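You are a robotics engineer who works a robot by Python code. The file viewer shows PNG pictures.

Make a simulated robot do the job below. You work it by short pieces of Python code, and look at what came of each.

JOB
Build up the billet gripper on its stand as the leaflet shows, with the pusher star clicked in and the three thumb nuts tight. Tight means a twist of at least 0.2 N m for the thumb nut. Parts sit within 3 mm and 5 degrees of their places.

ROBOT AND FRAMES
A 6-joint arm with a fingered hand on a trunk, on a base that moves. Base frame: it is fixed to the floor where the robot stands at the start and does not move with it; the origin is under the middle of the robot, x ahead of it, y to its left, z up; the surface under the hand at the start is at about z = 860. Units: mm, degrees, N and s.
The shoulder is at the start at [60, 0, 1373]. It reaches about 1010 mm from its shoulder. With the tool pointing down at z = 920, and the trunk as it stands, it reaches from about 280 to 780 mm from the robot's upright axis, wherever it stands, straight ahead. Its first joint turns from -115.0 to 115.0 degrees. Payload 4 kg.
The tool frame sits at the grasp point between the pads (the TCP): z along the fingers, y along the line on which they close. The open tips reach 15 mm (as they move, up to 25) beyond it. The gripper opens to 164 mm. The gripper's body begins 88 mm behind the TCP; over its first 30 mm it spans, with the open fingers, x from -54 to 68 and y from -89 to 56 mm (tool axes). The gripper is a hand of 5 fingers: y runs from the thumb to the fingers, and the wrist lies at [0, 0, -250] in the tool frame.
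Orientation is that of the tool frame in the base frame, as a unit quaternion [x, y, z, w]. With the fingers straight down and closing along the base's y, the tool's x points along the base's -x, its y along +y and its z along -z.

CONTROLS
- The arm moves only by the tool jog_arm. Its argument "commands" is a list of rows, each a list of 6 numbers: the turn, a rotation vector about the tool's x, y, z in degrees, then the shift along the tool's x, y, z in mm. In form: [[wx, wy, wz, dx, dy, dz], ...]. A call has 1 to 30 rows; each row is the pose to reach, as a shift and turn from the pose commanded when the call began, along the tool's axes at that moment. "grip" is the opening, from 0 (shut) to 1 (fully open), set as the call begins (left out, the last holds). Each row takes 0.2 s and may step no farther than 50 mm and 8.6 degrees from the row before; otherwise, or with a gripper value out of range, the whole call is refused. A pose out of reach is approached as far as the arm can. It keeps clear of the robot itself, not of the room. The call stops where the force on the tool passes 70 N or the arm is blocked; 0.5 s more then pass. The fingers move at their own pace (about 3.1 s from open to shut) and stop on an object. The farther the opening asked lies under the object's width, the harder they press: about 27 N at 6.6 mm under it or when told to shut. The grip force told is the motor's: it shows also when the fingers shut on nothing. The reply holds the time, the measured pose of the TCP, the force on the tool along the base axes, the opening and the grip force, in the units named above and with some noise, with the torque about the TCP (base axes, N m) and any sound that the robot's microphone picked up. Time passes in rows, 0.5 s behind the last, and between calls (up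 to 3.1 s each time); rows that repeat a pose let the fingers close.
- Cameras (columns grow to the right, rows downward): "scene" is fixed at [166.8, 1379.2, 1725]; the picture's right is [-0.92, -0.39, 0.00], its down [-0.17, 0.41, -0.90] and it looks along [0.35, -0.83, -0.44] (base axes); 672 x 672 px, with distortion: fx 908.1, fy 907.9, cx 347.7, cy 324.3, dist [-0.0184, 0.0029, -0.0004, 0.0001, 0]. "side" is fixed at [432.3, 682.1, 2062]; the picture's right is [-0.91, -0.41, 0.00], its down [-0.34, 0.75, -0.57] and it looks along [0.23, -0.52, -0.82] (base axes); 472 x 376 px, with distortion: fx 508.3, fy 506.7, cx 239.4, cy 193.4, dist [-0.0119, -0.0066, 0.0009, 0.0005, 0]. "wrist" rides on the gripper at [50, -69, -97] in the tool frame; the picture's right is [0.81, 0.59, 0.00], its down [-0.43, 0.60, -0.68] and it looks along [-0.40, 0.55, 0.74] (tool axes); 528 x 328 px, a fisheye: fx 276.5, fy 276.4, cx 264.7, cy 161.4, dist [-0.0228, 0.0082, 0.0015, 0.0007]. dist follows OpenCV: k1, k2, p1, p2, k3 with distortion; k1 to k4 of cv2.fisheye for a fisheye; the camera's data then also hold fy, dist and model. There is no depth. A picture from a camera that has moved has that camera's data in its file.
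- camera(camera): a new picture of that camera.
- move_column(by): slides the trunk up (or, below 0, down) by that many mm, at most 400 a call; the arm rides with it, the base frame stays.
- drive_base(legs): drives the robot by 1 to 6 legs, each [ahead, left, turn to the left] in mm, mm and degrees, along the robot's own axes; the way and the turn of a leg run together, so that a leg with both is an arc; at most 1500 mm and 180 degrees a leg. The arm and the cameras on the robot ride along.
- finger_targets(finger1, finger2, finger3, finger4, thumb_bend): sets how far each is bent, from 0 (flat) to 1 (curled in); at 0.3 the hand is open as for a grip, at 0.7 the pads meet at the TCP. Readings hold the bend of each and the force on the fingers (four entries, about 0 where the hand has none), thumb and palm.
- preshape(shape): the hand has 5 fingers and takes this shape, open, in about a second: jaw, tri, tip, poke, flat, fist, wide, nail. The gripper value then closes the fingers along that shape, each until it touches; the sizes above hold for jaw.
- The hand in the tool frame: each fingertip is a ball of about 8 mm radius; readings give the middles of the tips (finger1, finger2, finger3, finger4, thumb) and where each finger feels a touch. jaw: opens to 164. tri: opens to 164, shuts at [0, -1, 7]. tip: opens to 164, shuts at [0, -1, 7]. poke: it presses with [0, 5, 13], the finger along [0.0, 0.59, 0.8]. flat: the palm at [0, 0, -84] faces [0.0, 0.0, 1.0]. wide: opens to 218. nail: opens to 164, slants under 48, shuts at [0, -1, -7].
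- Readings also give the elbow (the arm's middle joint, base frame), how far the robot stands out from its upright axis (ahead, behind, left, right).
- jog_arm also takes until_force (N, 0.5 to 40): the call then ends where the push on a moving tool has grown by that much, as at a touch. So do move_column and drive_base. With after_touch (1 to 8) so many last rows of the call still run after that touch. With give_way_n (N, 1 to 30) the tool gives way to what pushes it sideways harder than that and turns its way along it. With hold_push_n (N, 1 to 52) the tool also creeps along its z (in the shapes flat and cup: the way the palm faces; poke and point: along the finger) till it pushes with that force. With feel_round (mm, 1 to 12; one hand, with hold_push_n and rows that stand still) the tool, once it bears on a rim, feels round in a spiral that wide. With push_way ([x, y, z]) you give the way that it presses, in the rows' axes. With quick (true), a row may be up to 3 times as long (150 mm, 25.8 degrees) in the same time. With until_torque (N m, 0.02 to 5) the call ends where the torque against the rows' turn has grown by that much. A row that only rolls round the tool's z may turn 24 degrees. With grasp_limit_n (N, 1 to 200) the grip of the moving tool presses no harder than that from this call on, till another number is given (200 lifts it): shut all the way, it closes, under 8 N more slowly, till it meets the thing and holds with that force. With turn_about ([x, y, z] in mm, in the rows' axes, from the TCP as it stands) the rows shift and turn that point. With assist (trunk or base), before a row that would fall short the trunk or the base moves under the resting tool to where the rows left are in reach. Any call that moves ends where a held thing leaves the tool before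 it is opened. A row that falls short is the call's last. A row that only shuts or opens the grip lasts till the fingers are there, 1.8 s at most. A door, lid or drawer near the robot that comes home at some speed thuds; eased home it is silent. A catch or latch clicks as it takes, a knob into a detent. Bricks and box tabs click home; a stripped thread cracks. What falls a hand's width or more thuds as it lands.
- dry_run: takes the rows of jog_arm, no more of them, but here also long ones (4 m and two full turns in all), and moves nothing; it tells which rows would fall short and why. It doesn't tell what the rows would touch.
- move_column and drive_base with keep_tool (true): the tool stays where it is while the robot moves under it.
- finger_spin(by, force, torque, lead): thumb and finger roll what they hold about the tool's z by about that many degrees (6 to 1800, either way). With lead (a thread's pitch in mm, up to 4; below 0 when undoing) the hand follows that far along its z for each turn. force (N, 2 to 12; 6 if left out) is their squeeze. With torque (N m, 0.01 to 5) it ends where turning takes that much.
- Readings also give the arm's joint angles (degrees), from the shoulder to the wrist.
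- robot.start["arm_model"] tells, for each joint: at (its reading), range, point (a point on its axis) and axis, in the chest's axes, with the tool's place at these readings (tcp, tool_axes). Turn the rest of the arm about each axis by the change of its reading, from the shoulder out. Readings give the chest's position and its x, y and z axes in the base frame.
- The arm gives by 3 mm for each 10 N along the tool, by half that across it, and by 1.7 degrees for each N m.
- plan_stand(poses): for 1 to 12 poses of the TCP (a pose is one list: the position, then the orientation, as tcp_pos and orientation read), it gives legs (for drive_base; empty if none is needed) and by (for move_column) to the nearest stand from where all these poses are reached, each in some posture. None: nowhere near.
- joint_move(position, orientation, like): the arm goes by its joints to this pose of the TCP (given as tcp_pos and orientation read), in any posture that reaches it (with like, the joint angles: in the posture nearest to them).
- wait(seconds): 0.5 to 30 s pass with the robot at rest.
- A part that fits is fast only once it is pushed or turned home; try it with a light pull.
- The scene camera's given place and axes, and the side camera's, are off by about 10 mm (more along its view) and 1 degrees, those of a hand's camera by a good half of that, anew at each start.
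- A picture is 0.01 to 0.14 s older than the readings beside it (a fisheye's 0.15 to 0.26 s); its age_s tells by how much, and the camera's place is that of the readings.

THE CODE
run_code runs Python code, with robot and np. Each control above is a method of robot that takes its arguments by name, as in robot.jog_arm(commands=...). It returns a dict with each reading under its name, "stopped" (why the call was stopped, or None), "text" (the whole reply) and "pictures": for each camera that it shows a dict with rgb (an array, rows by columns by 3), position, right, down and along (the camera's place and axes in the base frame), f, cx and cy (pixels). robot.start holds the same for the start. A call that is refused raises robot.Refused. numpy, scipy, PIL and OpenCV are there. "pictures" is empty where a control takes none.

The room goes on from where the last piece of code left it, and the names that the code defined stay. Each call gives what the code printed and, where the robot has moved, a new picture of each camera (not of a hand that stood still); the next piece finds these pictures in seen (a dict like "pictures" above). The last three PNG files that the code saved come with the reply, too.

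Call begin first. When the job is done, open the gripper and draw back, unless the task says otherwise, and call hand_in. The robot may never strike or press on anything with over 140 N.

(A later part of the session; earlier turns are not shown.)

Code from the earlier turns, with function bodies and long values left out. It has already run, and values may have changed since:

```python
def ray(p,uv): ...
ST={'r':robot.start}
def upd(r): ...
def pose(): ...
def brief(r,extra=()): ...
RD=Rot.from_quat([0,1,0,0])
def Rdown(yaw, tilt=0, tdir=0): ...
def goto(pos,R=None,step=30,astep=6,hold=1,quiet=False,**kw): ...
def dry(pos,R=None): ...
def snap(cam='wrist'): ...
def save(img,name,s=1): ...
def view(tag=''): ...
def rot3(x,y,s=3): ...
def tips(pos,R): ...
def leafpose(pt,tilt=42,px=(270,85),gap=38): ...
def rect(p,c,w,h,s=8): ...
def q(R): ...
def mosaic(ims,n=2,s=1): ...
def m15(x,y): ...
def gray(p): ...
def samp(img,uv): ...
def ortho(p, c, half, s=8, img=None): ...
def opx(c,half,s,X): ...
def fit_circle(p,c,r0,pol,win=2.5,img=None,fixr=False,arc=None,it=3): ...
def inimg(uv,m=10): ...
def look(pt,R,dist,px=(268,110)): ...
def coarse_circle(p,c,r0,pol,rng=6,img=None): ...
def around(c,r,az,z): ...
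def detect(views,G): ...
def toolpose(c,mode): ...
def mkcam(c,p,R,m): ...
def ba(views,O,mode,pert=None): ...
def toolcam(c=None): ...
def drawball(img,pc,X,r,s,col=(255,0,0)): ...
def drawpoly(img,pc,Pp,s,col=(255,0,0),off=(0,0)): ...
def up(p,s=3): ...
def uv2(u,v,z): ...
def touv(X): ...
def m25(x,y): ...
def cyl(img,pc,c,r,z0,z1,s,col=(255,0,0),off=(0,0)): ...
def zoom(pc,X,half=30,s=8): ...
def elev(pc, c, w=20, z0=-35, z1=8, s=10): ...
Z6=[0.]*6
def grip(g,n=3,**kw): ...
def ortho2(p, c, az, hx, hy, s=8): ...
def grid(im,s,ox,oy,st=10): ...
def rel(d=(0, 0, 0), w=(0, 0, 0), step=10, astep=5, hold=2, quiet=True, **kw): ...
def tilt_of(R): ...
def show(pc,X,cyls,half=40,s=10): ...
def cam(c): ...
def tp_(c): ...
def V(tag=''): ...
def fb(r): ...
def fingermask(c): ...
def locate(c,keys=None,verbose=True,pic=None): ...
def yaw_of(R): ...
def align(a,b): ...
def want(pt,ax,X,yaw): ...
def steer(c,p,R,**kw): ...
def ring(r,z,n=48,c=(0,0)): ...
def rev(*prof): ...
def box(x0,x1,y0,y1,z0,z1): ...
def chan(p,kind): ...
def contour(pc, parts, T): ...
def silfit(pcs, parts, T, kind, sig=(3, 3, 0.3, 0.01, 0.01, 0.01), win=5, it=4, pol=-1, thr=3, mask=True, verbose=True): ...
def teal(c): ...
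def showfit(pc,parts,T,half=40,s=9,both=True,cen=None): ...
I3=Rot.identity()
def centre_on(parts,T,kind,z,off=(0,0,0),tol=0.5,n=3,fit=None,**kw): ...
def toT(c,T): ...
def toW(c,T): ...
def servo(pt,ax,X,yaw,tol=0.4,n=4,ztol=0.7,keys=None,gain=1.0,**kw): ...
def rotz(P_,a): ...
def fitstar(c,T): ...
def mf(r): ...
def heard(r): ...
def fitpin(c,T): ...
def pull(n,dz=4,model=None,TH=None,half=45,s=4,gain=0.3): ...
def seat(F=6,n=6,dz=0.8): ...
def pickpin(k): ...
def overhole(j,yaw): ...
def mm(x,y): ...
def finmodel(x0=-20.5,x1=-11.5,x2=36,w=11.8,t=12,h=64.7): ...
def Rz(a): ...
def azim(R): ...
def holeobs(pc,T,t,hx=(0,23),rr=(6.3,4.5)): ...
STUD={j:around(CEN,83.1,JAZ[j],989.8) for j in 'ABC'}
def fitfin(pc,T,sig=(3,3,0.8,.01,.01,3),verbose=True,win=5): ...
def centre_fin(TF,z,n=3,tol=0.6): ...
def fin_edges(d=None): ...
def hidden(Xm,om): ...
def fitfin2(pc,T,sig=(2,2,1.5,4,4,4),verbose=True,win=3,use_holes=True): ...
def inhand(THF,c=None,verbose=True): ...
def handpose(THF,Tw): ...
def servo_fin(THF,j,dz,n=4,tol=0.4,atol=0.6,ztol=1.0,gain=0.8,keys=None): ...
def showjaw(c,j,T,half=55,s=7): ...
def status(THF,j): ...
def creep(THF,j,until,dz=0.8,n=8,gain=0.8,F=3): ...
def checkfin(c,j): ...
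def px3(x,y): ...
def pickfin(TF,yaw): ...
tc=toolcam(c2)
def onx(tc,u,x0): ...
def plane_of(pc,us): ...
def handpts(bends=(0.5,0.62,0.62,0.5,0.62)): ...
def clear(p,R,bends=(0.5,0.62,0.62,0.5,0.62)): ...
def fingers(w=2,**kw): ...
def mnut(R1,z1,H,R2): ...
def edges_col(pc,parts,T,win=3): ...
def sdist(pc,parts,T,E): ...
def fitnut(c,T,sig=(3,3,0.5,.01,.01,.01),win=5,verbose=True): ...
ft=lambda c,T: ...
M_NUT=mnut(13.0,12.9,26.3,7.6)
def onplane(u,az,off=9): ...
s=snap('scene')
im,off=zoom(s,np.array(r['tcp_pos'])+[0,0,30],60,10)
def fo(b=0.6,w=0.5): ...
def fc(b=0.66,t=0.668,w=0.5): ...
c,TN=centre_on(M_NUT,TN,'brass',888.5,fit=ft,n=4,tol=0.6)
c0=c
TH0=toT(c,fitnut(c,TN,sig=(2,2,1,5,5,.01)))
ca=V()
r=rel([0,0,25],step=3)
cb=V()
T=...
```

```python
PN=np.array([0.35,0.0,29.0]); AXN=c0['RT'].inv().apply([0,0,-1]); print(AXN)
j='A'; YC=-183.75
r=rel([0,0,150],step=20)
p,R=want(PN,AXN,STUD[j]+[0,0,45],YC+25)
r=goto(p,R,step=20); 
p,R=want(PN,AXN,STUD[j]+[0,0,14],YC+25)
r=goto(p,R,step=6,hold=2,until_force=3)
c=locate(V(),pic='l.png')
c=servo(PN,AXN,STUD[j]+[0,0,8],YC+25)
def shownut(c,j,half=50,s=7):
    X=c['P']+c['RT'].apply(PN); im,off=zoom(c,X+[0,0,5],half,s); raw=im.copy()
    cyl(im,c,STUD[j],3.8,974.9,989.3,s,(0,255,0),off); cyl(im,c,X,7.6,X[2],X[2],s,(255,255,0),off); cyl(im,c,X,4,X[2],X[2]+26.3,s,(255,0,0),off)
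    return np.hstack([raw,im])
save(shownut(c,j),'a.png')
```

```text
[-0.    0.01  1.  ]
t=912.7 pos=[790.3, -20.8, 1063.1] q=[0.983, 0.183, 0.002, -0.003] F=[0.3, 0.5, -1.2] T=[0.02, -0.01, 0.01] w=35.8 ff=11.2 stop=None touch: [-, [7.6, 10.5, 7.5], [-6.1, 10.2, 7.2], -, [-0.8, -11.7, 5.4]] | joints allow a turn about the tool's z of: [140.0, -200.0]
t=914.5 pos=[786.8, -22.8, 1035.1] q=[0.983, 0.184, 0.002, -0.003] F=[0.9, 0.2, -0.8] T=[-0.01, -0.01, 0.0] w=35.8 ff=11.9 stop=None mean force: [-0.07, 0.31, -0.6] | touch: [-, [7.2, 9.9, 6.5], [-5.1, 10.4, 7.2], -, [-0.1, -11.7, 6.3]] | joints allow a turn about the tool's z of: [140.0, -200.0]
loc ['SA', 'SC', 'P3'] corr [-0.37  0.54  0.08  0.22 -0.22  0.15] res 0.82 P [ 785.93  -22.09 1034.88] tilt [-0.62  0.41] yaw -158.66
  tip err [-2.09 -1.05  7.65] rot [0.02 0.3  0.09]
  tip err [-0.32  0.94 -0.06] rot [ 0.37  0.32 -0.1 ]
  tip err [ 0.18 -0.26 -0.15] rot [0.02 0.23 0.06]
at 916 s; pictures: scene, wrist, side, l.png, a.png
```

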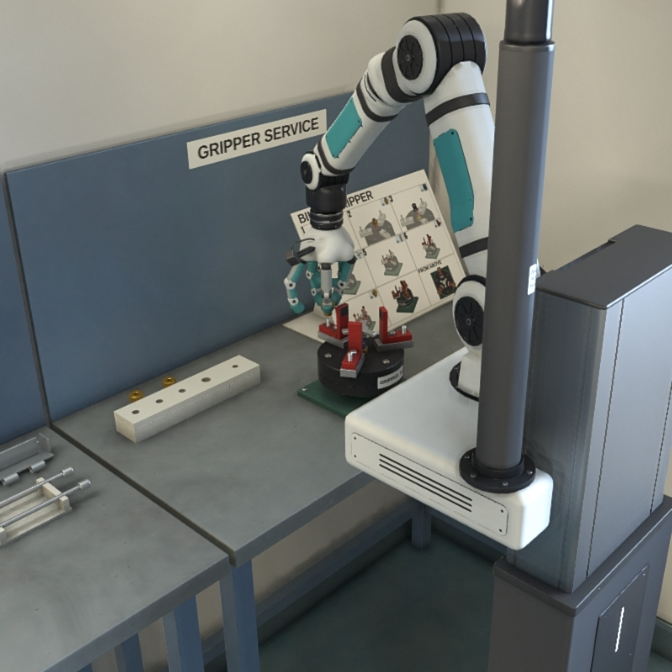

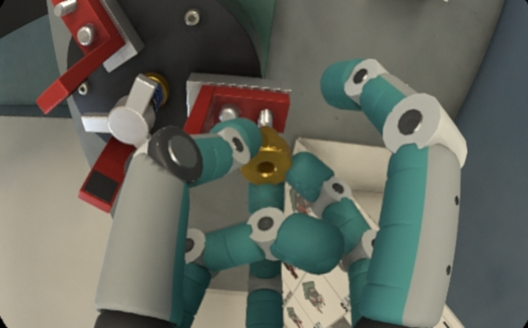

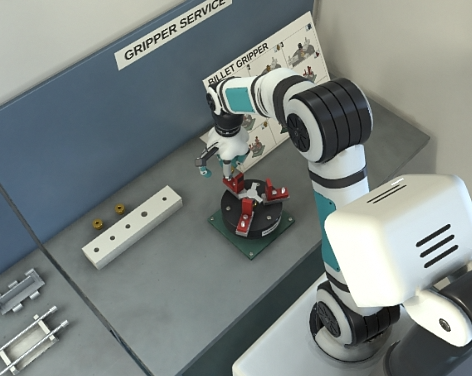

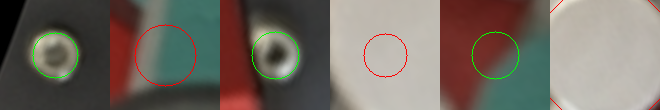

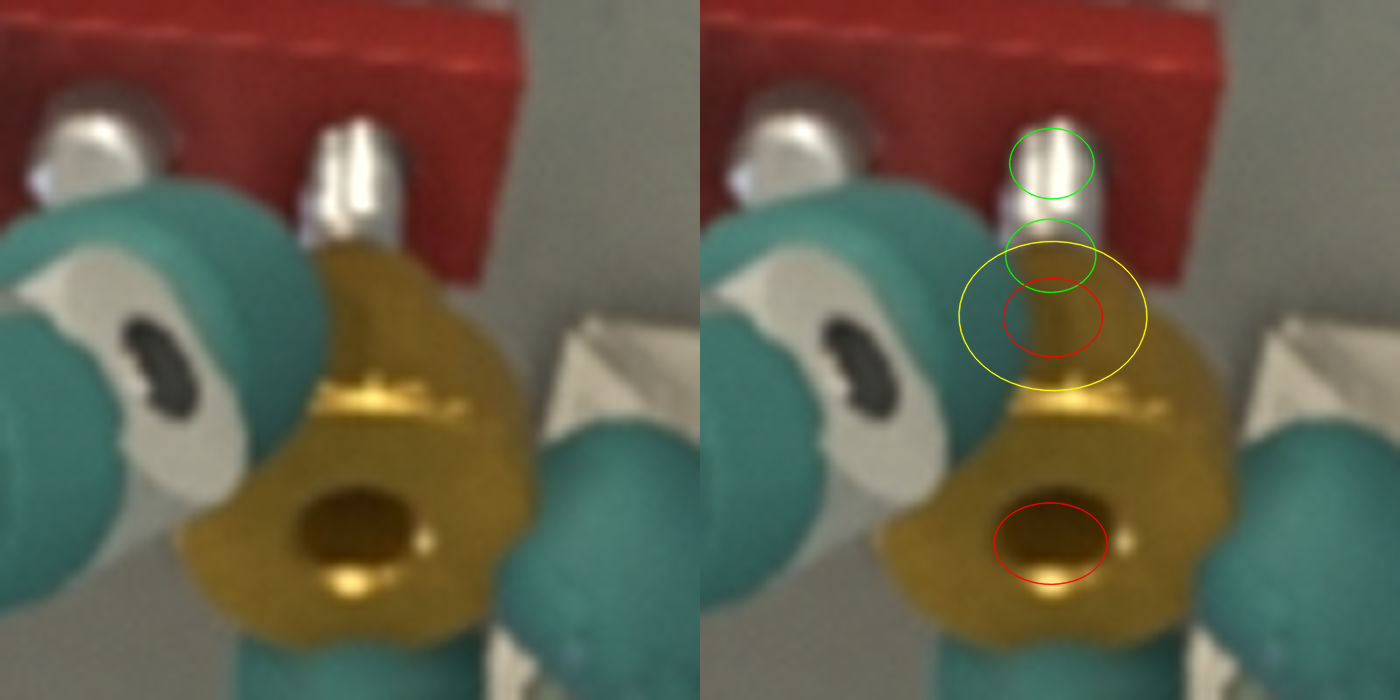

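```python
def nstat(j,keys):
    c=locate(V(),keys=keys,verbose=False); e=c['P']+c['RT'].apply(PN)-STUD[j]; r=ST['r']
    print('  nut-stud',e,'F',mf(r),'T',r['ft_torque'],'ff',[r['finger forces'][i] for i in (1,2,4)],heard(r)); return c,e
def ncreep(j,keys,until=-14,dz=0.9,n=20,F=2.0):
    c,e=nstat(j,keys)
    for i in range(n):
        if e[2]<until: break
        big=np.linalg.norm(e[:2])>0.7
        r=rel(np.r_[-e[:2]*0.7,0 if (big and -1.5<e[2]<2.5) else -dz],step=1.5,until_force=3,hold=2)
        c,e=nstat(j,keys)
        if mf(r)[2]>F: break
    return c,e
KEYS=['SA','SC']
c,e=ncreep(j,KEYS,until=-3,n=20)
save(shownut(c,j),'a.png')
```

```text
nut-stud [ 0.17 -0.25  7.85] F [-0.19  0.21 -0.39] T [0.0, -0.01, 0.02] ff [6.1, 6.8, 9.6] []
  nut-stud [-0.3  -0.17  6.39] F [ 0.38 -0.33 -0.75] T [0.02, -0.01, -0.01] ff [6.0, 6.9, 9.8] []
  nut-stud [ 0.06 -0.65  5.33] F [ 0.12  0.03 -0.43] T [-0.03, 0.01, 0.0] ff [6.1, 6.8, 9.8] []
  nut-stud [ 0.15 -0.72  5.37] F [-0.18 -0.26 -0.4 ] T [-0.01, 0.0, 0.01] ff [6.1, 6.9, 9.7] []
  nut-stud [0.53 0.19 4.37] F [ 0.27  0.5  -0.54] T [0.01, -0.01, 0.01] ff [6.1, 6.8, 9.6] []
  nut-stud [-0.16  0.48  2.3 ] F [ 0.19  0.38 -0.48] T [-0.01, 0.0, 0.01] ff [6.1, 6.9, 9.7] []
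  nut-stud [0.13 0.13 2.54] F [ 0.19  0.06 -0.87] T [0.0, -0.03, -0.02] ff [6.2, 6.9, 9.7] []
  nut-stud [ 0.32 -0.37  0.94] F [-0.52 -0.13 -0.87] T [0.02, 0.03, -0.04] ff [6.1, 6.9, 9.6] []
  nut-stud [0.38 0.23 1.18] F [ 0.01 -0.25 -0.52] T [-0.01, 0.01, 0.01] ff [6.0, 6.9, 9.7] []
  nut-stud [-0.55 -0.56 -0.33] F [-0.17  0.24 -0.83] T [0.0, 0.04, 0.01] ff [6.1, 6.9, 9.7] []
  nut-stud [ 0.06  0.23 -0.64] F [ 0.28  0.4  -1.15] T [0.05, 0.03, 0.01] ff [6.1, 6.9, 9.7] []
  nut-stud [ 0.53  0.89 -0.25] F [ 0.12  0.16 -0.67] T [0.02, -0.04, 0.0] ff [6.2, 6.9, 9.7] []
  nut-stud [ 0.59  0.38 -0.24] F [ 0.    0.01 -0.43] T [-0.01, -0.01, -0.02] ff [6.1, 6.9, 9.7] []
  nut-stud [-0.42 -0.62 -1.3 ] F [ 0.08 -0.24 -1.01] T [0.01, 0.01, 0.01] ff [6.1, 7.0, 9.7] []
  nut-stud [-0.5  -0.63 -1.21] F [ 0.31 -0.26 -1.02] T [0.02, 0.0, 0.0] ff [6.1, 7.0, 9.7] []
  nut-stud [ 0.31  0.31 -1.05] F [-0.33  0.05 -0.5 ] T [0.02, 0.01, 0.03] ff [6.2, 6.9, 9.7] []
  nut-stud [-0.28 -0.55 -2.32] F [-0.47 -0.07 -0.4 ] T [0.0, -0.04, 0.02] ff [6.1, 7.0, 9.7] []
  nut-stud [ 0.03  0.16 -3.92] F [ 0.02  0.16 -0.61] T [0.0, -0.01, 0.0] ff [6.2, 6.9, 9.6] []
at 930 s; pictures: scene, wrist, side, a.png
```

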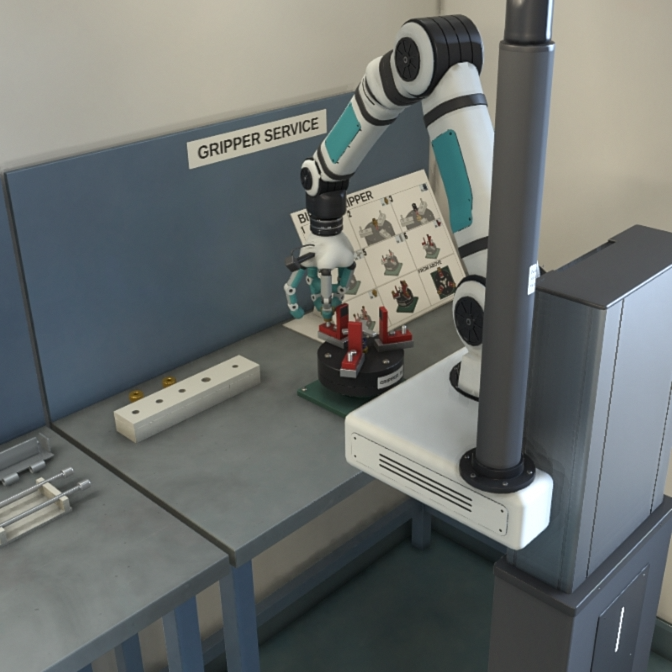

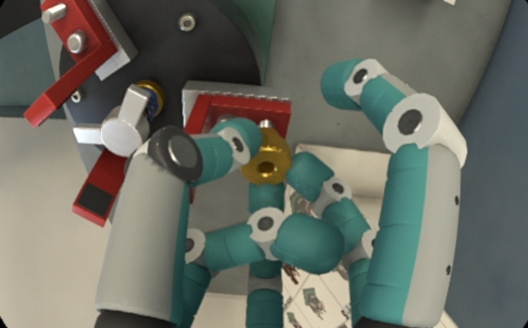

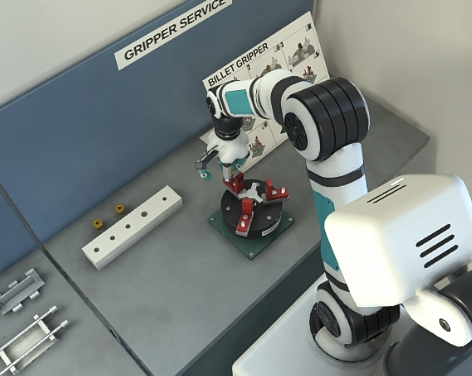

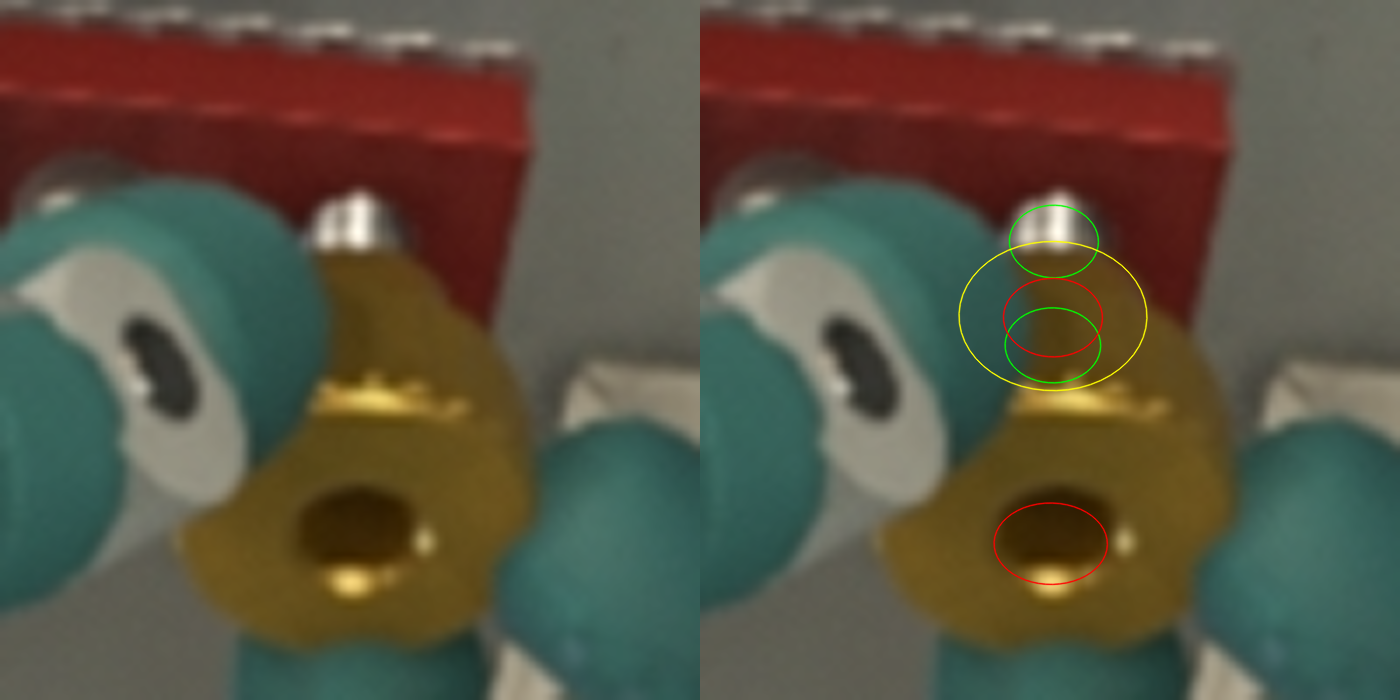

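```python
c,e=ncreep(j,KEYS,until=-14,n=16)
brief(ST['r'])
save(shownut(c,j),'a.png')
```

```text
nut-stud [-0.04  0.09 -4.3 ] F [ 0.02  0.16 -0.61] T [0.0, -0.01, 0.0] ff [6.2, 6.9, 9.6] []
  nut-stud [-0.01  0.16 -3.85] F [ 0.49  0.02 -0.62] T [-0.01, -0.02, -0.01] ff [6.2, 6.9, 9.7] []
  nut-stud [-0.01  0.4  -4.47] F [ 0.11 -1.01 -0.65] T [0.0, 0.01, 0.0] ff [6.3, 7.1, 9.4] []
  nut-stud [-0.2   0.58 -5.53] F [ 0.61 -0.41 -0.36] T [-0.04, 0.0, -0.01] ff [6.3, 7.2, 9.1] []
  nut-stud [ 0.02  0.29 -6.31] F [ 0.21  0.04 -0.35] T [-0.06, -0.01, -0.04] ff [6.1, 7.0, 9.6] []
  nut-stud [-0.72 -0.56 -6.68] F [-0.18 -0.1  -1.06] T [0.02, -0.01, -0.02] ff [6.2, 6.8, 9.7] []
  nut-stud [ 0.16  0.02 -8.18] F [ 0.37 -0.18 -0.83] T [-0.02, 0.0, 0.03] ff [6.1, 6.8, 9.6] []
t=935.9 pos=[789.1, -22.3, 1009.6] q=[0.983, 0.184, 0.002, -0.003] F=[-2.0, 0.4, -1.4] T=[0.02, -0.02, 0.02] w=35.8 ff=11.1 stop=stopped in row 3: the force on the tool changed by as much as was asked; the commanded pose now lies on the row's line, as far along as the tool got mean force: [-0.56, 0.18, -2.09] | touch: [-, [6.9, 9.0, 6.5], [-6.4, 10.3, 7.4], -, [-0.3, -12.8, 6.1]] | joints allow a turn about the tool's z of: [140.0, -200.0] | stopped in row 3: the force on the tool changed by as much as was asked; the commanded pose now lies on the row's line, as far along as the tool got
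  nut-stud [ 0.08 -0.27 -9.57] F [-0.56  0.18 -2.09] T [0.02, -0.02, 0.02] ff [5.6, 6.5, 9.7] []
  nut-stud [-0.06 -0.18 -9.75] F [-0.29 -0.55 -1.35] T [-0.02, -0.03, 0.03] ff [6.2, 6.7, 9.1] []
  nut-stud [-0.1  -0.15 -9.72] F [ 0.33 -0.83  0.92] T [-0.03, 0.01, 0.01] ff [6.7, 7.4, 9.2] []
t=938.5 pos=[789.0, -22.2, 1009.1] q=[0.983, 0.184, 0.002, -0.002] F=[-0.5, -1.2, 0.8] T=[-0.03, -0.01, -0.02] w=35.8 ff=11.4 stop=stopped in row 2: the force on the tool changed by as much as was asked; the commanded pose now lies on the row's line, as far along as the tool got touch: [-, [6.9, 10.3, 6.9], [-6.0, 9.9, 6.0], -, [0.5, -11.9, 5.4]] | joints allow a turn about the tool's z of: [140.0, -200.0] | stopped in row 2: the force on the tool changed by as much as was asked; the commanded pose now lies on the row's line, as far along as the tool got
  nut-stud [ 0.05 -0.16 -9.78] F [-0.5 -1.2  0.8] T [-0.03, -0.01, -0.02] ff [6.4, 6.9, 10.2] []
  nut-stud [ -0.18  -0.24 -10.42] F [ 0.38 -1.29  1.9 ] T [-0.03, -0.02, 0.01] ff [6.8, 7.2, 9.8] []
t=940.2 pos=[788.7, -21.9, 1007.9] q=[0.983, 0.184, 0.001, -0.004] F=[-1.6, 0.0, 1.1] T=[-0.02, 0.0, 0.01] w=35.8 ff=12.3 stop=stopped in row 2: the force on the tool changed by as much as was asked; the commanded pose now lies on the row's line, as far along as the tool got touch: [-, [6.2, 8.8, 6.2], [-5.2, 9.4, 6.3], -, [0.0, -12.1, 5.6]] | joints allow a turn about the tool's z of: [140.0, -200.0] | stopped in row 2: the force on the tool changed by as much as was asked; the commanded pose now lies on the row's line, as far along as the tool got
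  nut-stud [  0.04  -0.37 -10.44] F [-1.6  0.   1.1] T [-0.02, 0.0, 0.01] ff [6.2, 6.9, 10.7] []
  nut-stud [ -0.05  -0.3  -10.5 ] F [-0.53 -0.46  2.33] T [-0.03, -0.03, 0.01] ff [6.8, 7.1, 9.9] []
t=941.0 pos=[788.6, -21.8, 1007.8] q=[0.983, 0.184, 0.003, -0.002] F=[-0.9, -1.9, 1.8] T=[-0.03, -0.03, 0.01] w=35.8 ff=11.4 stop=None mean force: [-0.53, -0.46, 2.33] | touch: [-, [6.4, 9.0, 5.6], [-5.9, 9.8, 6.2], -, [0.0, -12.3, 6.0]] | joints allow a turn about the tool's z of: [140.0, -200.0]
at 941 s; pictures: scene, wrist, side, a.png
```

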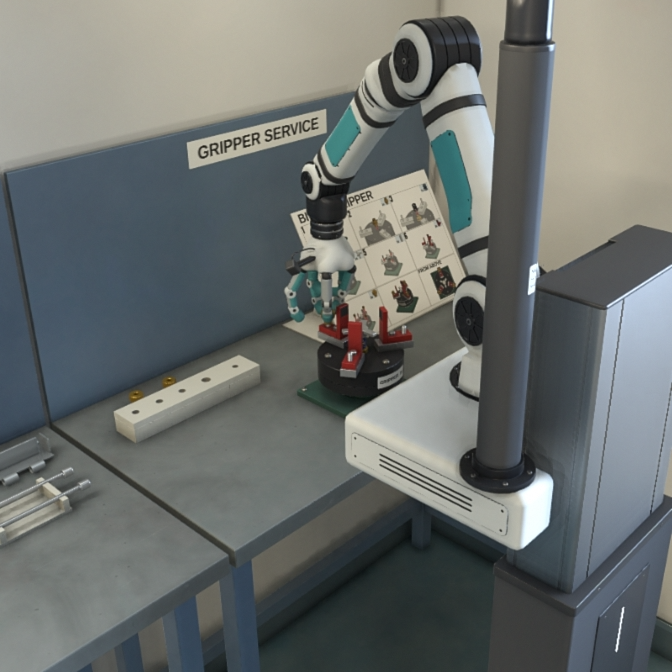

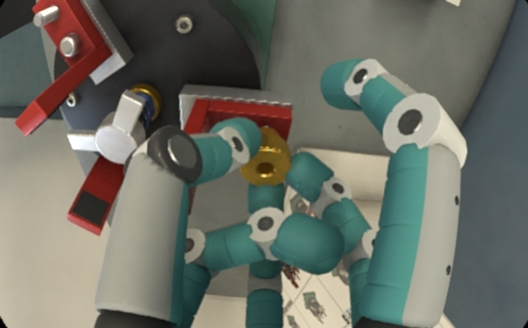

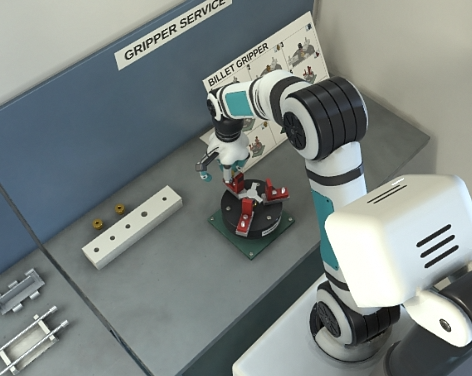

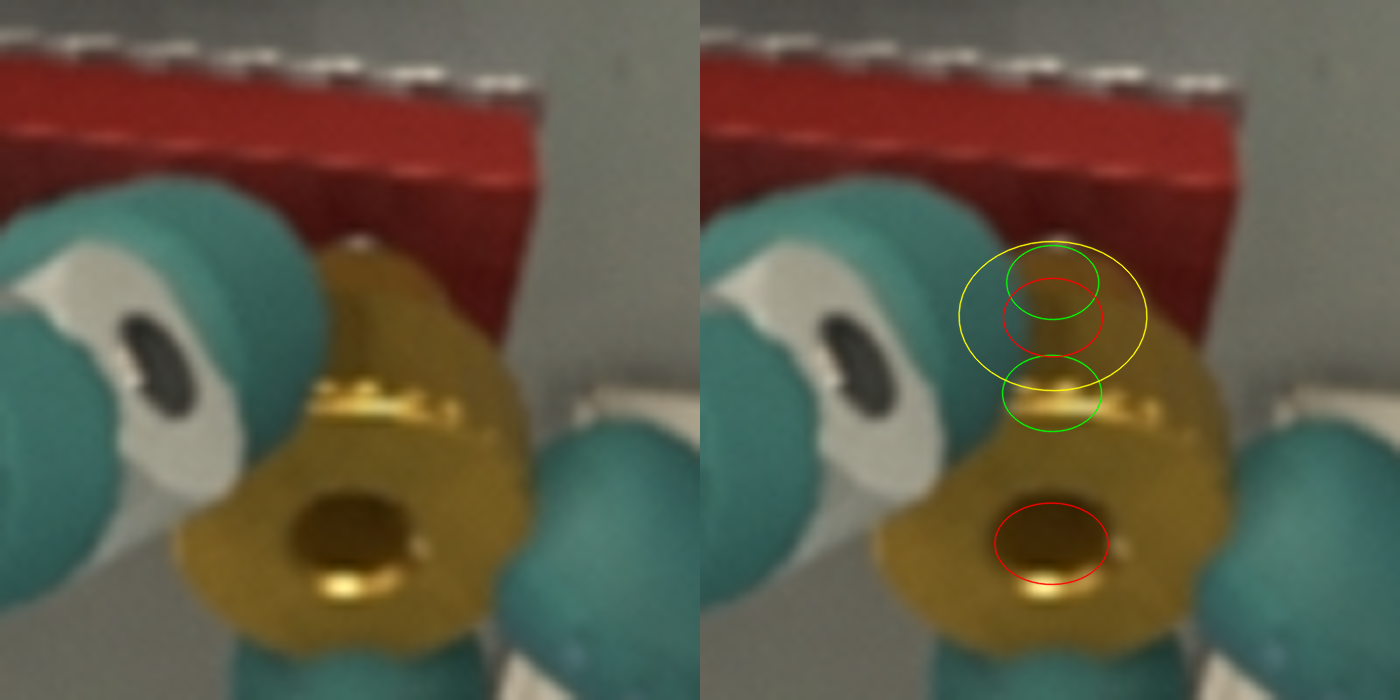

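```python
def turn(a,dz=0,step=5,hold=2,**kw):
    n=int(np.ceil(abs(a)/step-1e-6)); rows=[[0,0,a*(i+1)/n,0,0,dz*(i+1)/n] for i in range(n)]+[[0,0,a,0,0,dz]]*hold
    return upd(robot.jog_arm(commands=[list(map(float,x)) for x in rows],**kw))
def yawnow(): return yaw_of(pose()[1])
def tz(n=5,dt=0.5):
    v=[upd(robot.wait(seconds=dt))['ft_torque'][2] for i in range(n)]; return round(float(np.mean(v)),3)
def line(r,tag=''): print(tag,'yaw',round(yawnow(),1),'z',r['tcp_pos'][2],'F',mf(r),'Tz',r['ft_torque'][2],'ff',r['finger forces'][:5],heard(r),r['stopped'] or '')
print(yawnow(),ST['r']['joint angles'])
r=turn(25,0.1,step=4,until_torque=0.2); line(r)
r=turn(25,0.1,step=4,until_torque=0.2); line(r); print(tz())
c=V(); save(up(c,2),'a.png')
s=snap('scene'); im,off=zoom(s,STUD[j]+[0,0,20],50,10); save(im,'b.png')
```

```text
-158.7953461133244 [16.8, 23.6, 0.0, 110.1, 0.6, 46.2, 30.7]
 yaw -183.7 z 1007.5 F [-2.53  0.05  2.85] Tz 0.01 ff [0.0, 6.2, 7.6, 0.0, 9.8] [] 
 yaw -208.6 z 1006.8 F [-2.32 -1.43  4.66] Tz 0.04 ff [0.1, 7.3, 7.8, 0.0, 9.3] [] 
0.022
at 947 s; pictures: scene, wrist, side, a.png, b.png
```

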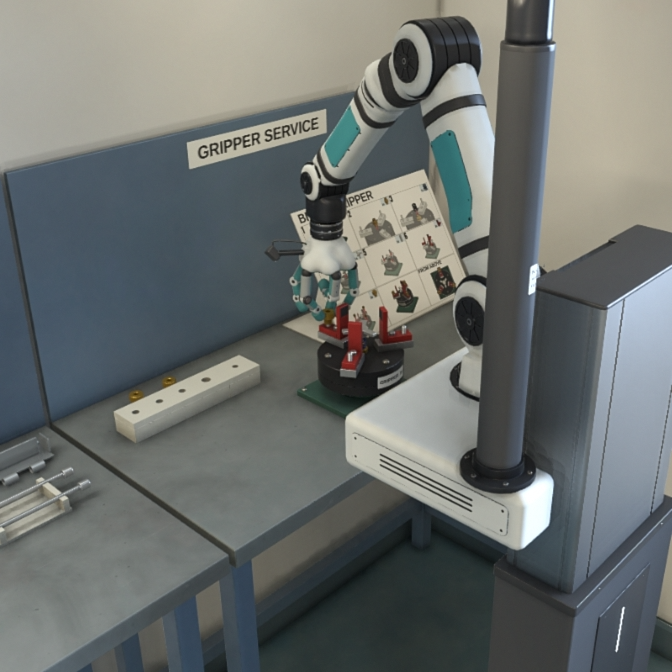

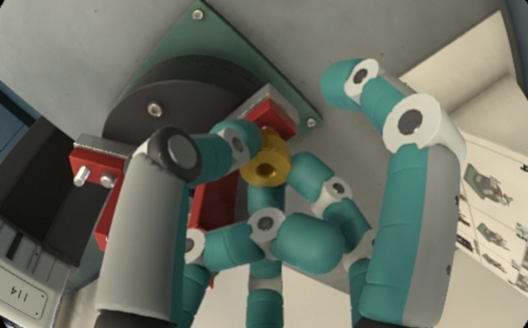

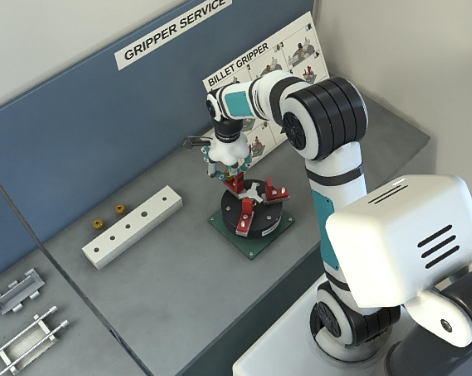

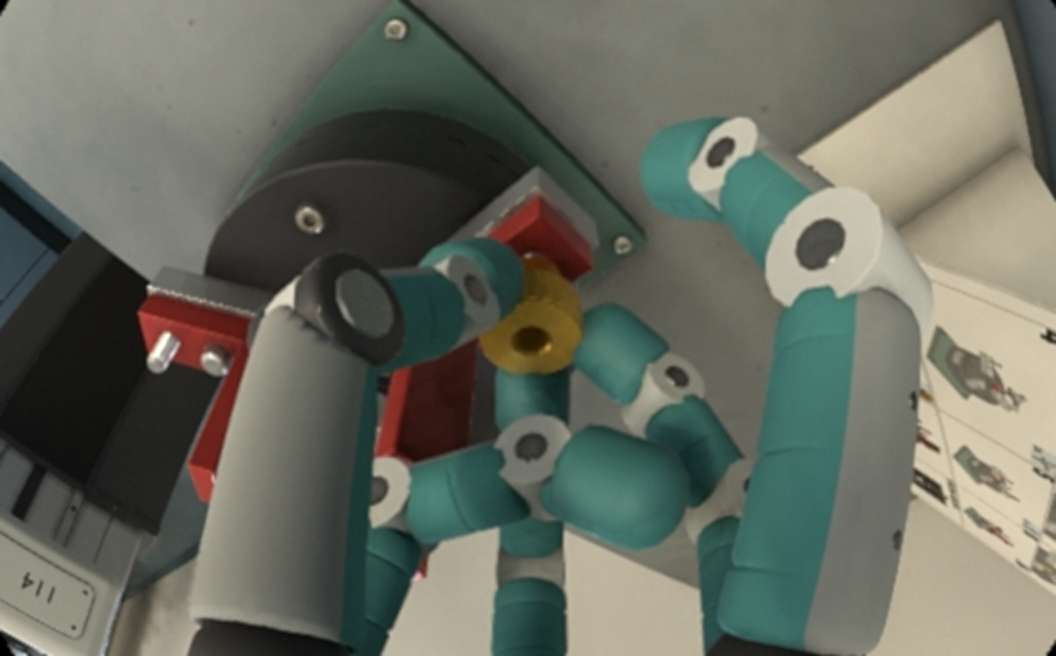

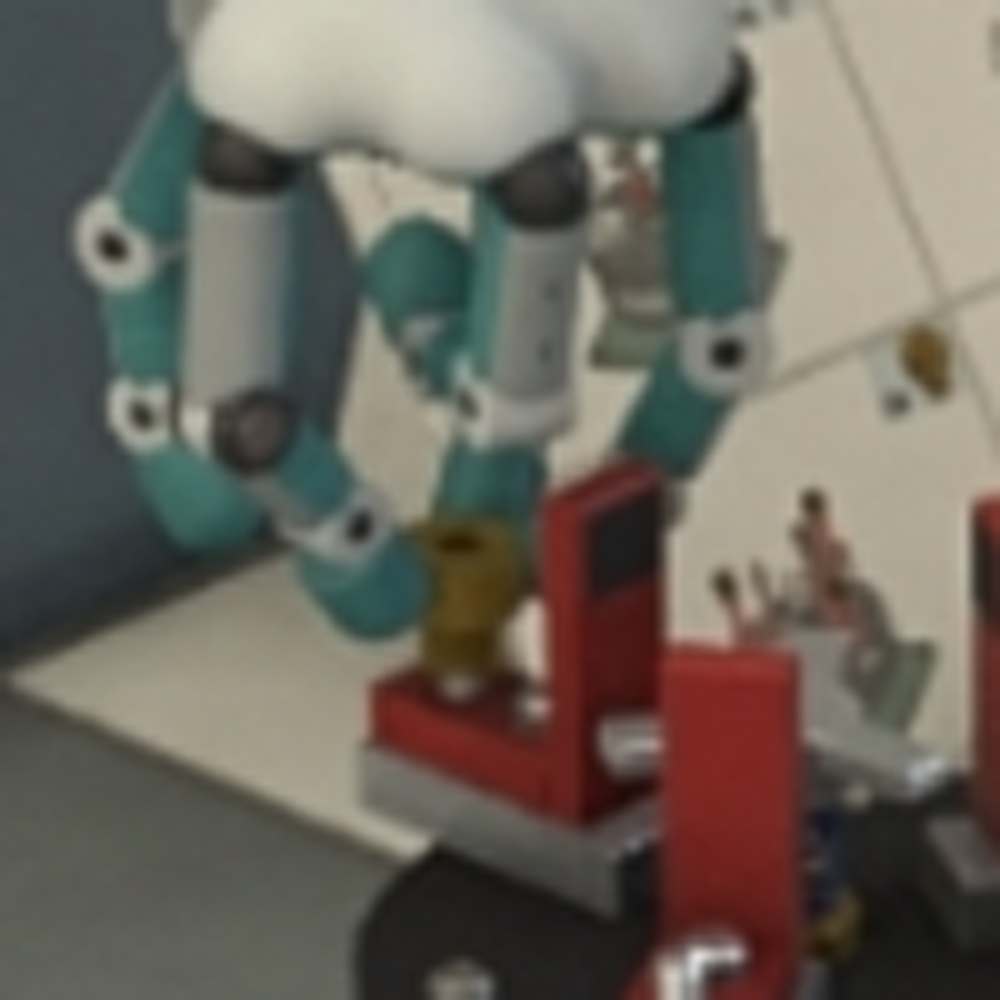

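```python
def nutz(c,j,z0):
    T=fitnut(c,(np.r_[STUD[j][:2],z0],I3),sig=(0.25,0.25,3,.01,.01,.01),verbose=False); return T
NZ={'A':979.5}; TOT={'A':50}
def regrip_pose(j,y0,keys,tol=0.8):
    r=fo(0.612,0); r=turn(yawnow()-y0,step=10,hold=1)
    for i in range(3):
        c=locate(V(),keys=keys,verbose=False); T=nutz(c,j,NZ[j]); NZ[j]=T[0][2]
        e=np.r_[STUD[j][:2],NZ[j]+28.3]-c['P']
        if i==2 or (np.linalg.norm(e[:2])<tol and abs(e[2])<1.0): break
        rel(e*0.8,step=2)
    return c,T,e
def strokes(j,n,y0,keys,a=52,tq=0.12):
    for k in range(n):
        c,T,e=regrip_pose(j,y0,keys)
        r=fc(w=0); r=turn(a,a/360*1.25,step=6,until_torque=tq); TOT[j]+=y0-yawnow()
        line(r,f'{TOT[j]:.0f} nutz {NZ[j]:.2f} e {e.round(1)}')
        if r['stopped'] or abs(r['ft_torque'][2])>tq: break
    return c,T
c,T=strokes(j,7,YC+26,KEYS)
save(showfit(c,M_NUT,T,42,8),'a.png')
```

```text
102 nutz 979.14 e [-0.2 -0.1  0.2] yaw -209.7 z 1007.8 F [-1.66  0.09  0.13] Tz 0.02 ff [0.1, 2.5, 2.4, 0.0, 3.3] [] 
154 nutz 978.53 e [ 0.4  0.1 -0.2] yaw -209.8 z 1006.8 F [-1.81 -0.42  1.18] Tz 0.0 ff [0.0, 5.6, 6.3, 0.0, 8.8] [] 
no landmarks
206 nutz 978.64 e [ 0.6 -0.4  0. ] yaw -209.7 z 1005.9 F [-2.53 -0.98  0.4 ] Tz 0.02 ff [0.0, 7.0, 7.4, 0.0, 8.9] [] 
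258 nutz 978.90 e [ 0.  -0.1  0.6] yaw -209.7 z 1006.6 F [-0.33 -1.47  0.23] Tz 0.05 ff [0.1, 3.4, 4.2, 0.1, 5.5] [] 
310 nutz 978.13 e [-0.1  0.   0.2] yaw -209.7 z 1006.3 F [-0.85 -0.5   1.33] Tz 0.04 ff [0.1, 3.4, 5.3, 0.1, 5.5] [] 
no landmarks
362 nutz 978.19 e [ 0.5 -0.3 -0.5] yaw -209.8 z 1005.7 F [-2.27 -2.31 -0.04] Tz 0.02 ff [0.0, 7.7, 7.7, 0.1, 8.5] [] 
no landmarks
414 nutz 978.21 e [-0.6 -0.1  0.4] yaw -209.9 z 1006.7 F [-2.35 -1.12 -0.01] Tz 0.04 ff [0.0, 5.7, 8.5, 0.0, 8.7] []
at 997 s; pictures: scene, wrist, side, a.png
```

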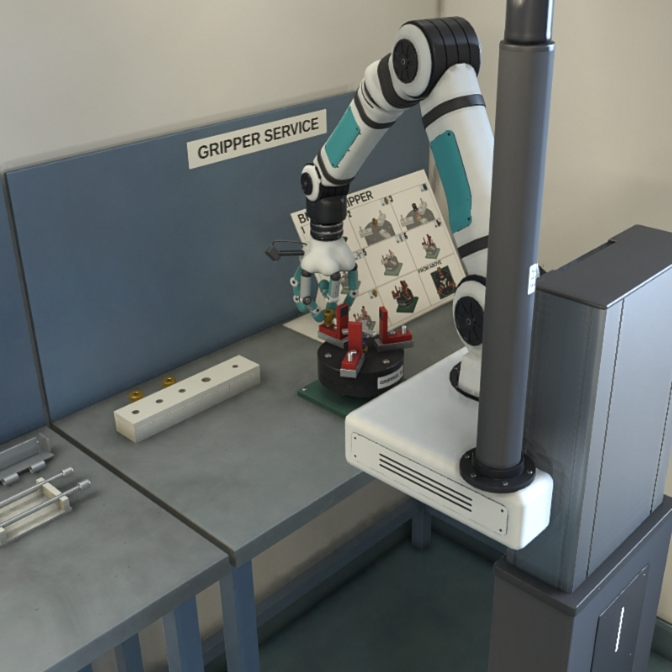

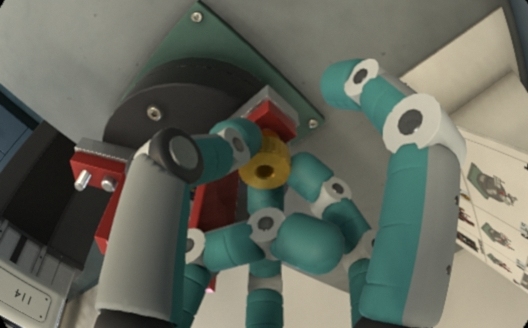

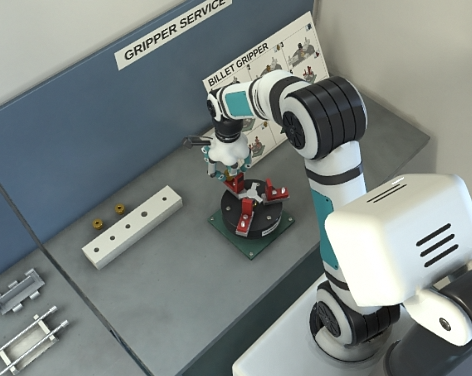

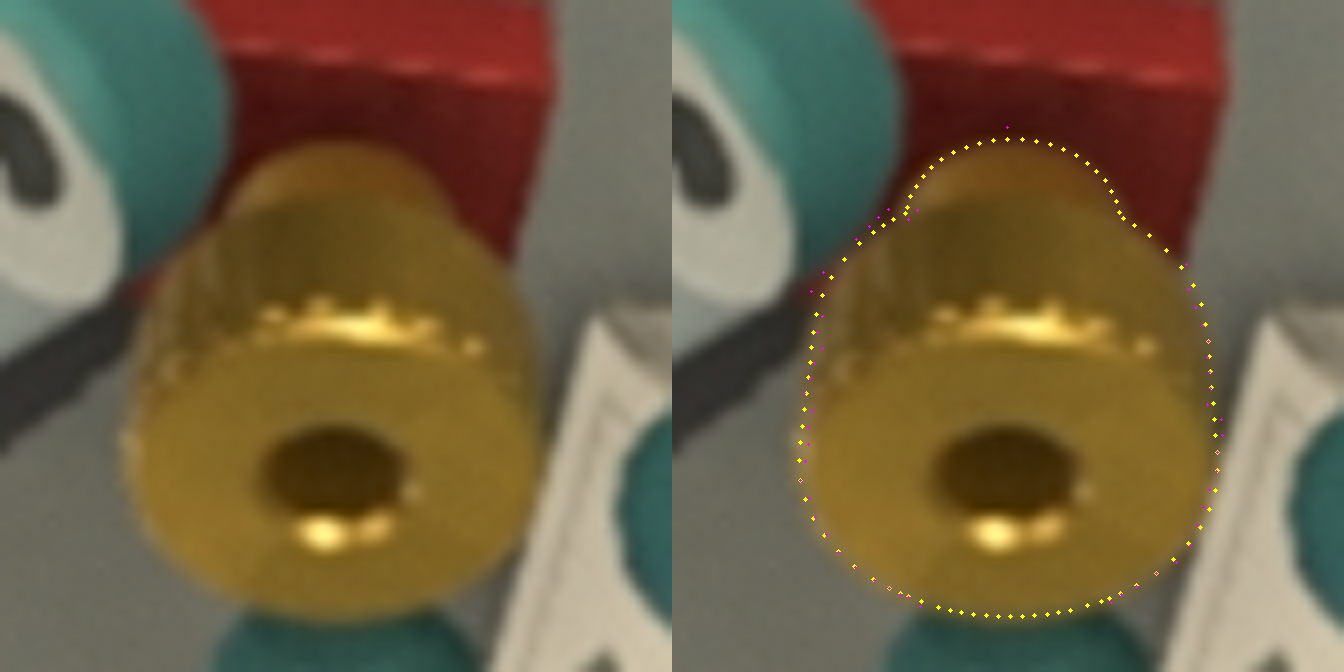

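```python
c,T=strokes(j,12,YC+26,KEYS)
s=snap('scene'); im,off=zoom(s,STUD[j]+[0,0,10],40,10); save(im,'b.png')
```

```text
no landmarks
466 nutz 977.68 e [-0.2  0.2  0.1] yaw -209.9 z 1006.4 F [ 0.88 -0.13  0.05] Tz 0.04 ff [0.1, 5.4, 5.7, 0.1, 7.4] [] 
518 nutz 977.88 e [ 0.5 -0.   0.5] yaw -209.7 z 1005.9 F [1.15 0.79 0.61] Tz 0.01 ff [0.0, 4.3, 3.1, 0.0, 5.8] [] 
no landmarks
570 nutz 977.23 e [ 0.6 -0.1 -1. ] yaw -210.0 z 1004.3 F [-2.46 -1.37  0.13] Tz 0.01 ff [0.0, 8.1, 9.0, 0.0, 10.4] [] 
622 nutz 978.08 e [-0.1  0.7 -0.4] yaw -209.9 z 1004.7 F [-1.82  1.08  2.1 ] Tz 0.0 ff [0.0, 6.3, 9.4, 0.0, 12.7] [] 
674 nutz 976.98 e [0.4 0.3 0.1] yaw -209.8 z 1003.9 F [-1.46 -1.71  0.07] Tz 0.01 ff [0.0, 6.3, 7.8, 0.0, 8.7] [] 
727 nutz 976.48 e [ 0.2 -0.3  0.3] yaw -209.9 z 1003.9 F [-1.1  -1.01  0.17] Tz 0.0 ff [0.0, 4.1, 3.7, 0.0, 3.8] [] 
no landmarks
778 nutz 977.01 e [0.3 0.1 0.2] yaw -209.7 z 1004.4 F [-2.01 -2.14  0.16] Tz -0.01 ff [0.0, 7.5, 7.6, 0.0, 8.2] [] 
831 nutz 976.95 e [0.3 0.5 0.7] yaw -209.9 z 1005.2 F [0.72 0.22 0.47] Tz 0.02 ff [0.0, 3.9, 5.1, 0.0, 8.2] [] 
no landmarks
883 nutz 976.84 e [-0.1 -0.7 -0.7] yaw -209.8 z 1003.9 F [-0.34 -1.18  2.44] Tz -0.02 ff [0.0, 5.1, 6.7, 0.1, 8.1] [] 
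935 nutz 976.26 e [ 0.1  0.3 -0.3] yaw -209.8 z 1004.9 F [-2.1  -1.03  0.33] Tz 0.04 ff [0.1, 7.6, 7.8, 0.0, 9.4] [] 
no landmarks
987 nutz 976.25 e [-0.3 -0.6 -0.9] yaw -209.5 z 1004.7 F [-2.11 -2.77  0.11] Tz -0.02 ff [0.0, 6.3, 8.8, 0.0, 8.4] [] 
no landmarks
1039 nutz 976.31 e [-0.5 -0.1  0.6] yaw -210.1 z 1004.8 F [ 1.95 -0.5   0.61] Tz 0.0 ff [0.0, 5.0, 4.6, 0.0, 5.3] []
at 1080 s; pictures: scene, wrist, side, b.png
```

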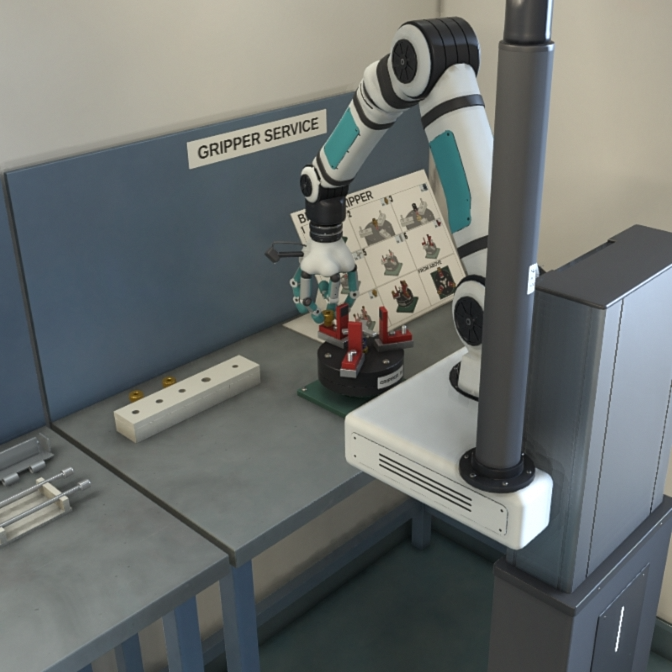

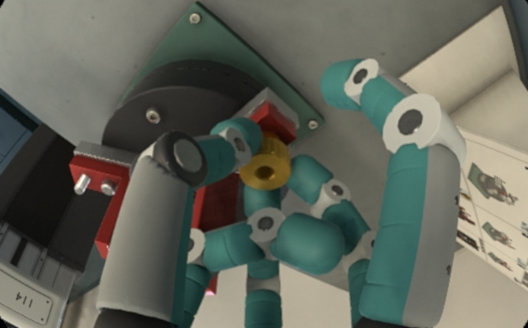

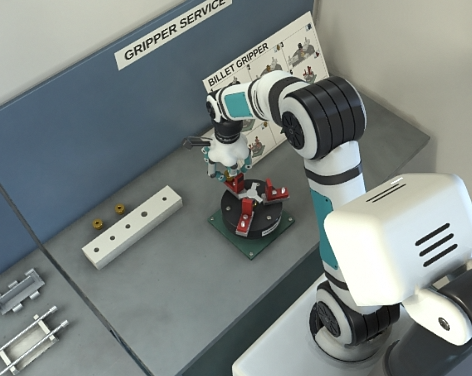

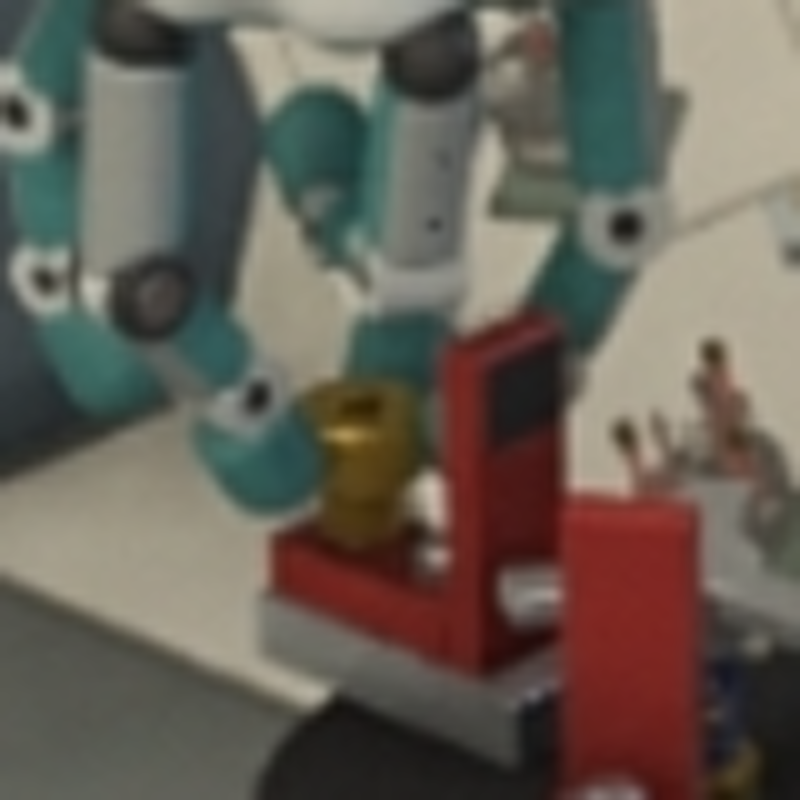

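```python
def strokes(j,n,y0,keys,a=52,tq=0.1):
    for k in range(n):
        c,T,e=regrip_pose(j,y0,keys)
        r=fc(0.664,0.67,w=0); r=turn(a,a/360*1.25,step=5,until_torque=tq); TOT[j]+=y0-yawnow()
        line(r,f'{TOT[j]:.0f} nutz {NZ[j]:.2f} e {e.round(1)}')
        if r['stopped'] or abs(r['ft_torque'][2])>tq: print('Tz mean',tz()); break
    return c,T
c,T=strokes(j,12,YC+26,KEYS)
```

```text
no landmarks
1091 nutz 976.10 e [-0.3  0.4 -0.6] yaw -209.8 z 1004.2 F [0.04 2.94 0.31] Tz -0.01 ff [0.0, 3.5, 5.4, 0.1, 7.8] [] 
1143 nutz 976.07 e [0.8 0.6 0.7] yaw -209.5 z 1003.1 F [-1.79  1.05  0.06] Tz 0.04 ff [0.0, 7.1, 7.2, 0.0, 12.3] [] 
no landmarks
1195 nutz 976.17 e [ 0.7  0.3 -0.1] yaw -209.9 z 1003.9 F [ 0.14  1.22 -0.08] Tz 0.05 ff [0.1, 9.0, 8.5, 0.0, 13.6] [] 
no landmarks
1247 nutz 975.52 e [-0.2  0.5  0.8] yaw -209.7 z 1002.8 F [-0.69  1.85 -0.03] Tz 0.02 ff [0.0, 8.1, 7.3, 0.1, 13.5] [] 
1299 nutz 975.16 e [-0.5 -0.   0.3] yaw -209.9 z 1003.9 F [-0.89  1.72  0.04] Tz 0.04 ff [0.0, 6.6, 8.2, 0.0, 12.8] [] 
1351 nutz 975.17 e [-0.7  0.2 -0.1] yaw -209.7 z 1004.1 F [1.82 2.13 0.88] Tz 0.01 ff [0.0, 5.7, 6.0, 0.0, 11.7] [] 
1403 nutz 975.03 e [-0.2  0.1  0.4] yaw -209.7 z 1002.3 F [ 0.64  1.42 -0.11] Tz 0.02 ff [0.1, 3.2, 5.9, 0.1, 10.4] [] 
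no landmarks
1455 nutz 974.28 e [ 0.3  0.  -0.3] yaw -209.9 z 1003.2 F [-2.33  0.05  0.46] Tz 0.02 ff [0.0, 2.5, 3.4, 0.1, 4.9] [] 
1507 nutz 974.47 e [ 0.2 -0.8  0.4] yaw -209.9 z 1004.0 F [0.83 1.9  2.14] Tz 0.02 ff [0.0, 8.5, 7.6, 0.0, 14.8] [] 
no landmarks
1559 nutz 974.72 e [ 0.3  0.2 -0.1] yaw -209.5 z 1002.7 F [ 0.49  0.93 -0.05] Tz -0.01 ff [0.1, 5.8, 5.8, 0.0, 12.0] [] 
1611 nutz 974.89 e [-0.7 -0.5 -0.3] yaw -210.0 z 1003.4 F [-3.09  1.98  0.05] Tz 0.01 ff [0.1, 6.3, 7.2, 0.0, 10.1] [] 
1663 nutz 974.81 e [0.4 0.7 0.7] yaw -209.5 z 1003.3 F [-0.51  0.65  0.09] Tz 0.02 ff [0.0, 8.1, 7.2, 0.1, 12.4] []
at 1170 s; pictures: scene, wrist, side
```

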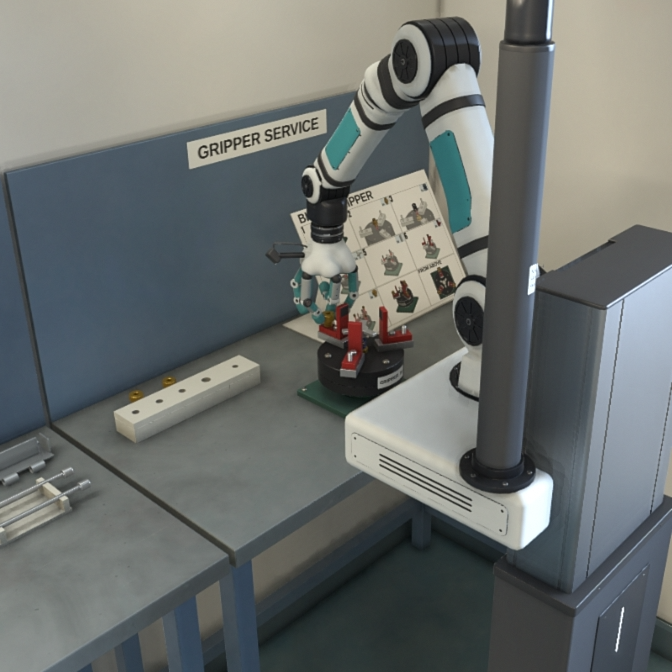

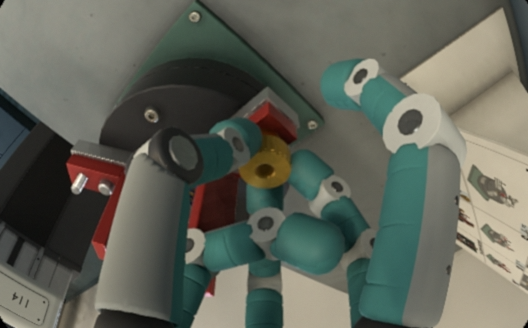

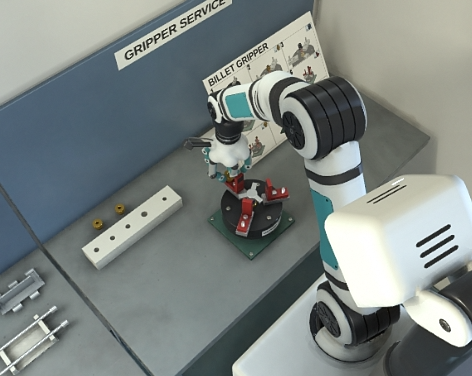

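```python
c,T=strokes(j,6,YC+26,KEYS)
save(showfit(c,M_NUT,T,42,8),'a.png')
s=snap('scene'); im,off=zoom(s,STUD[j]+[0,0,0],30,14); save(im,'b.png')
```

```text
1707 nutz 974.02 e [ 0.4 -0.1  0.3] yaw -202.1 z 1002.3 F [ 2.   3.7 -0.2] Tz 0.09 ff [0.0, 6.8, 5.7, 0.0, 12.3] [] stopped in row 10: the torque grew by the amount asked; the commanded pose is now the measured one
Tz mean 0.106
at 1180 s; pictures: scene, wrist, side, a.png, b.png
```

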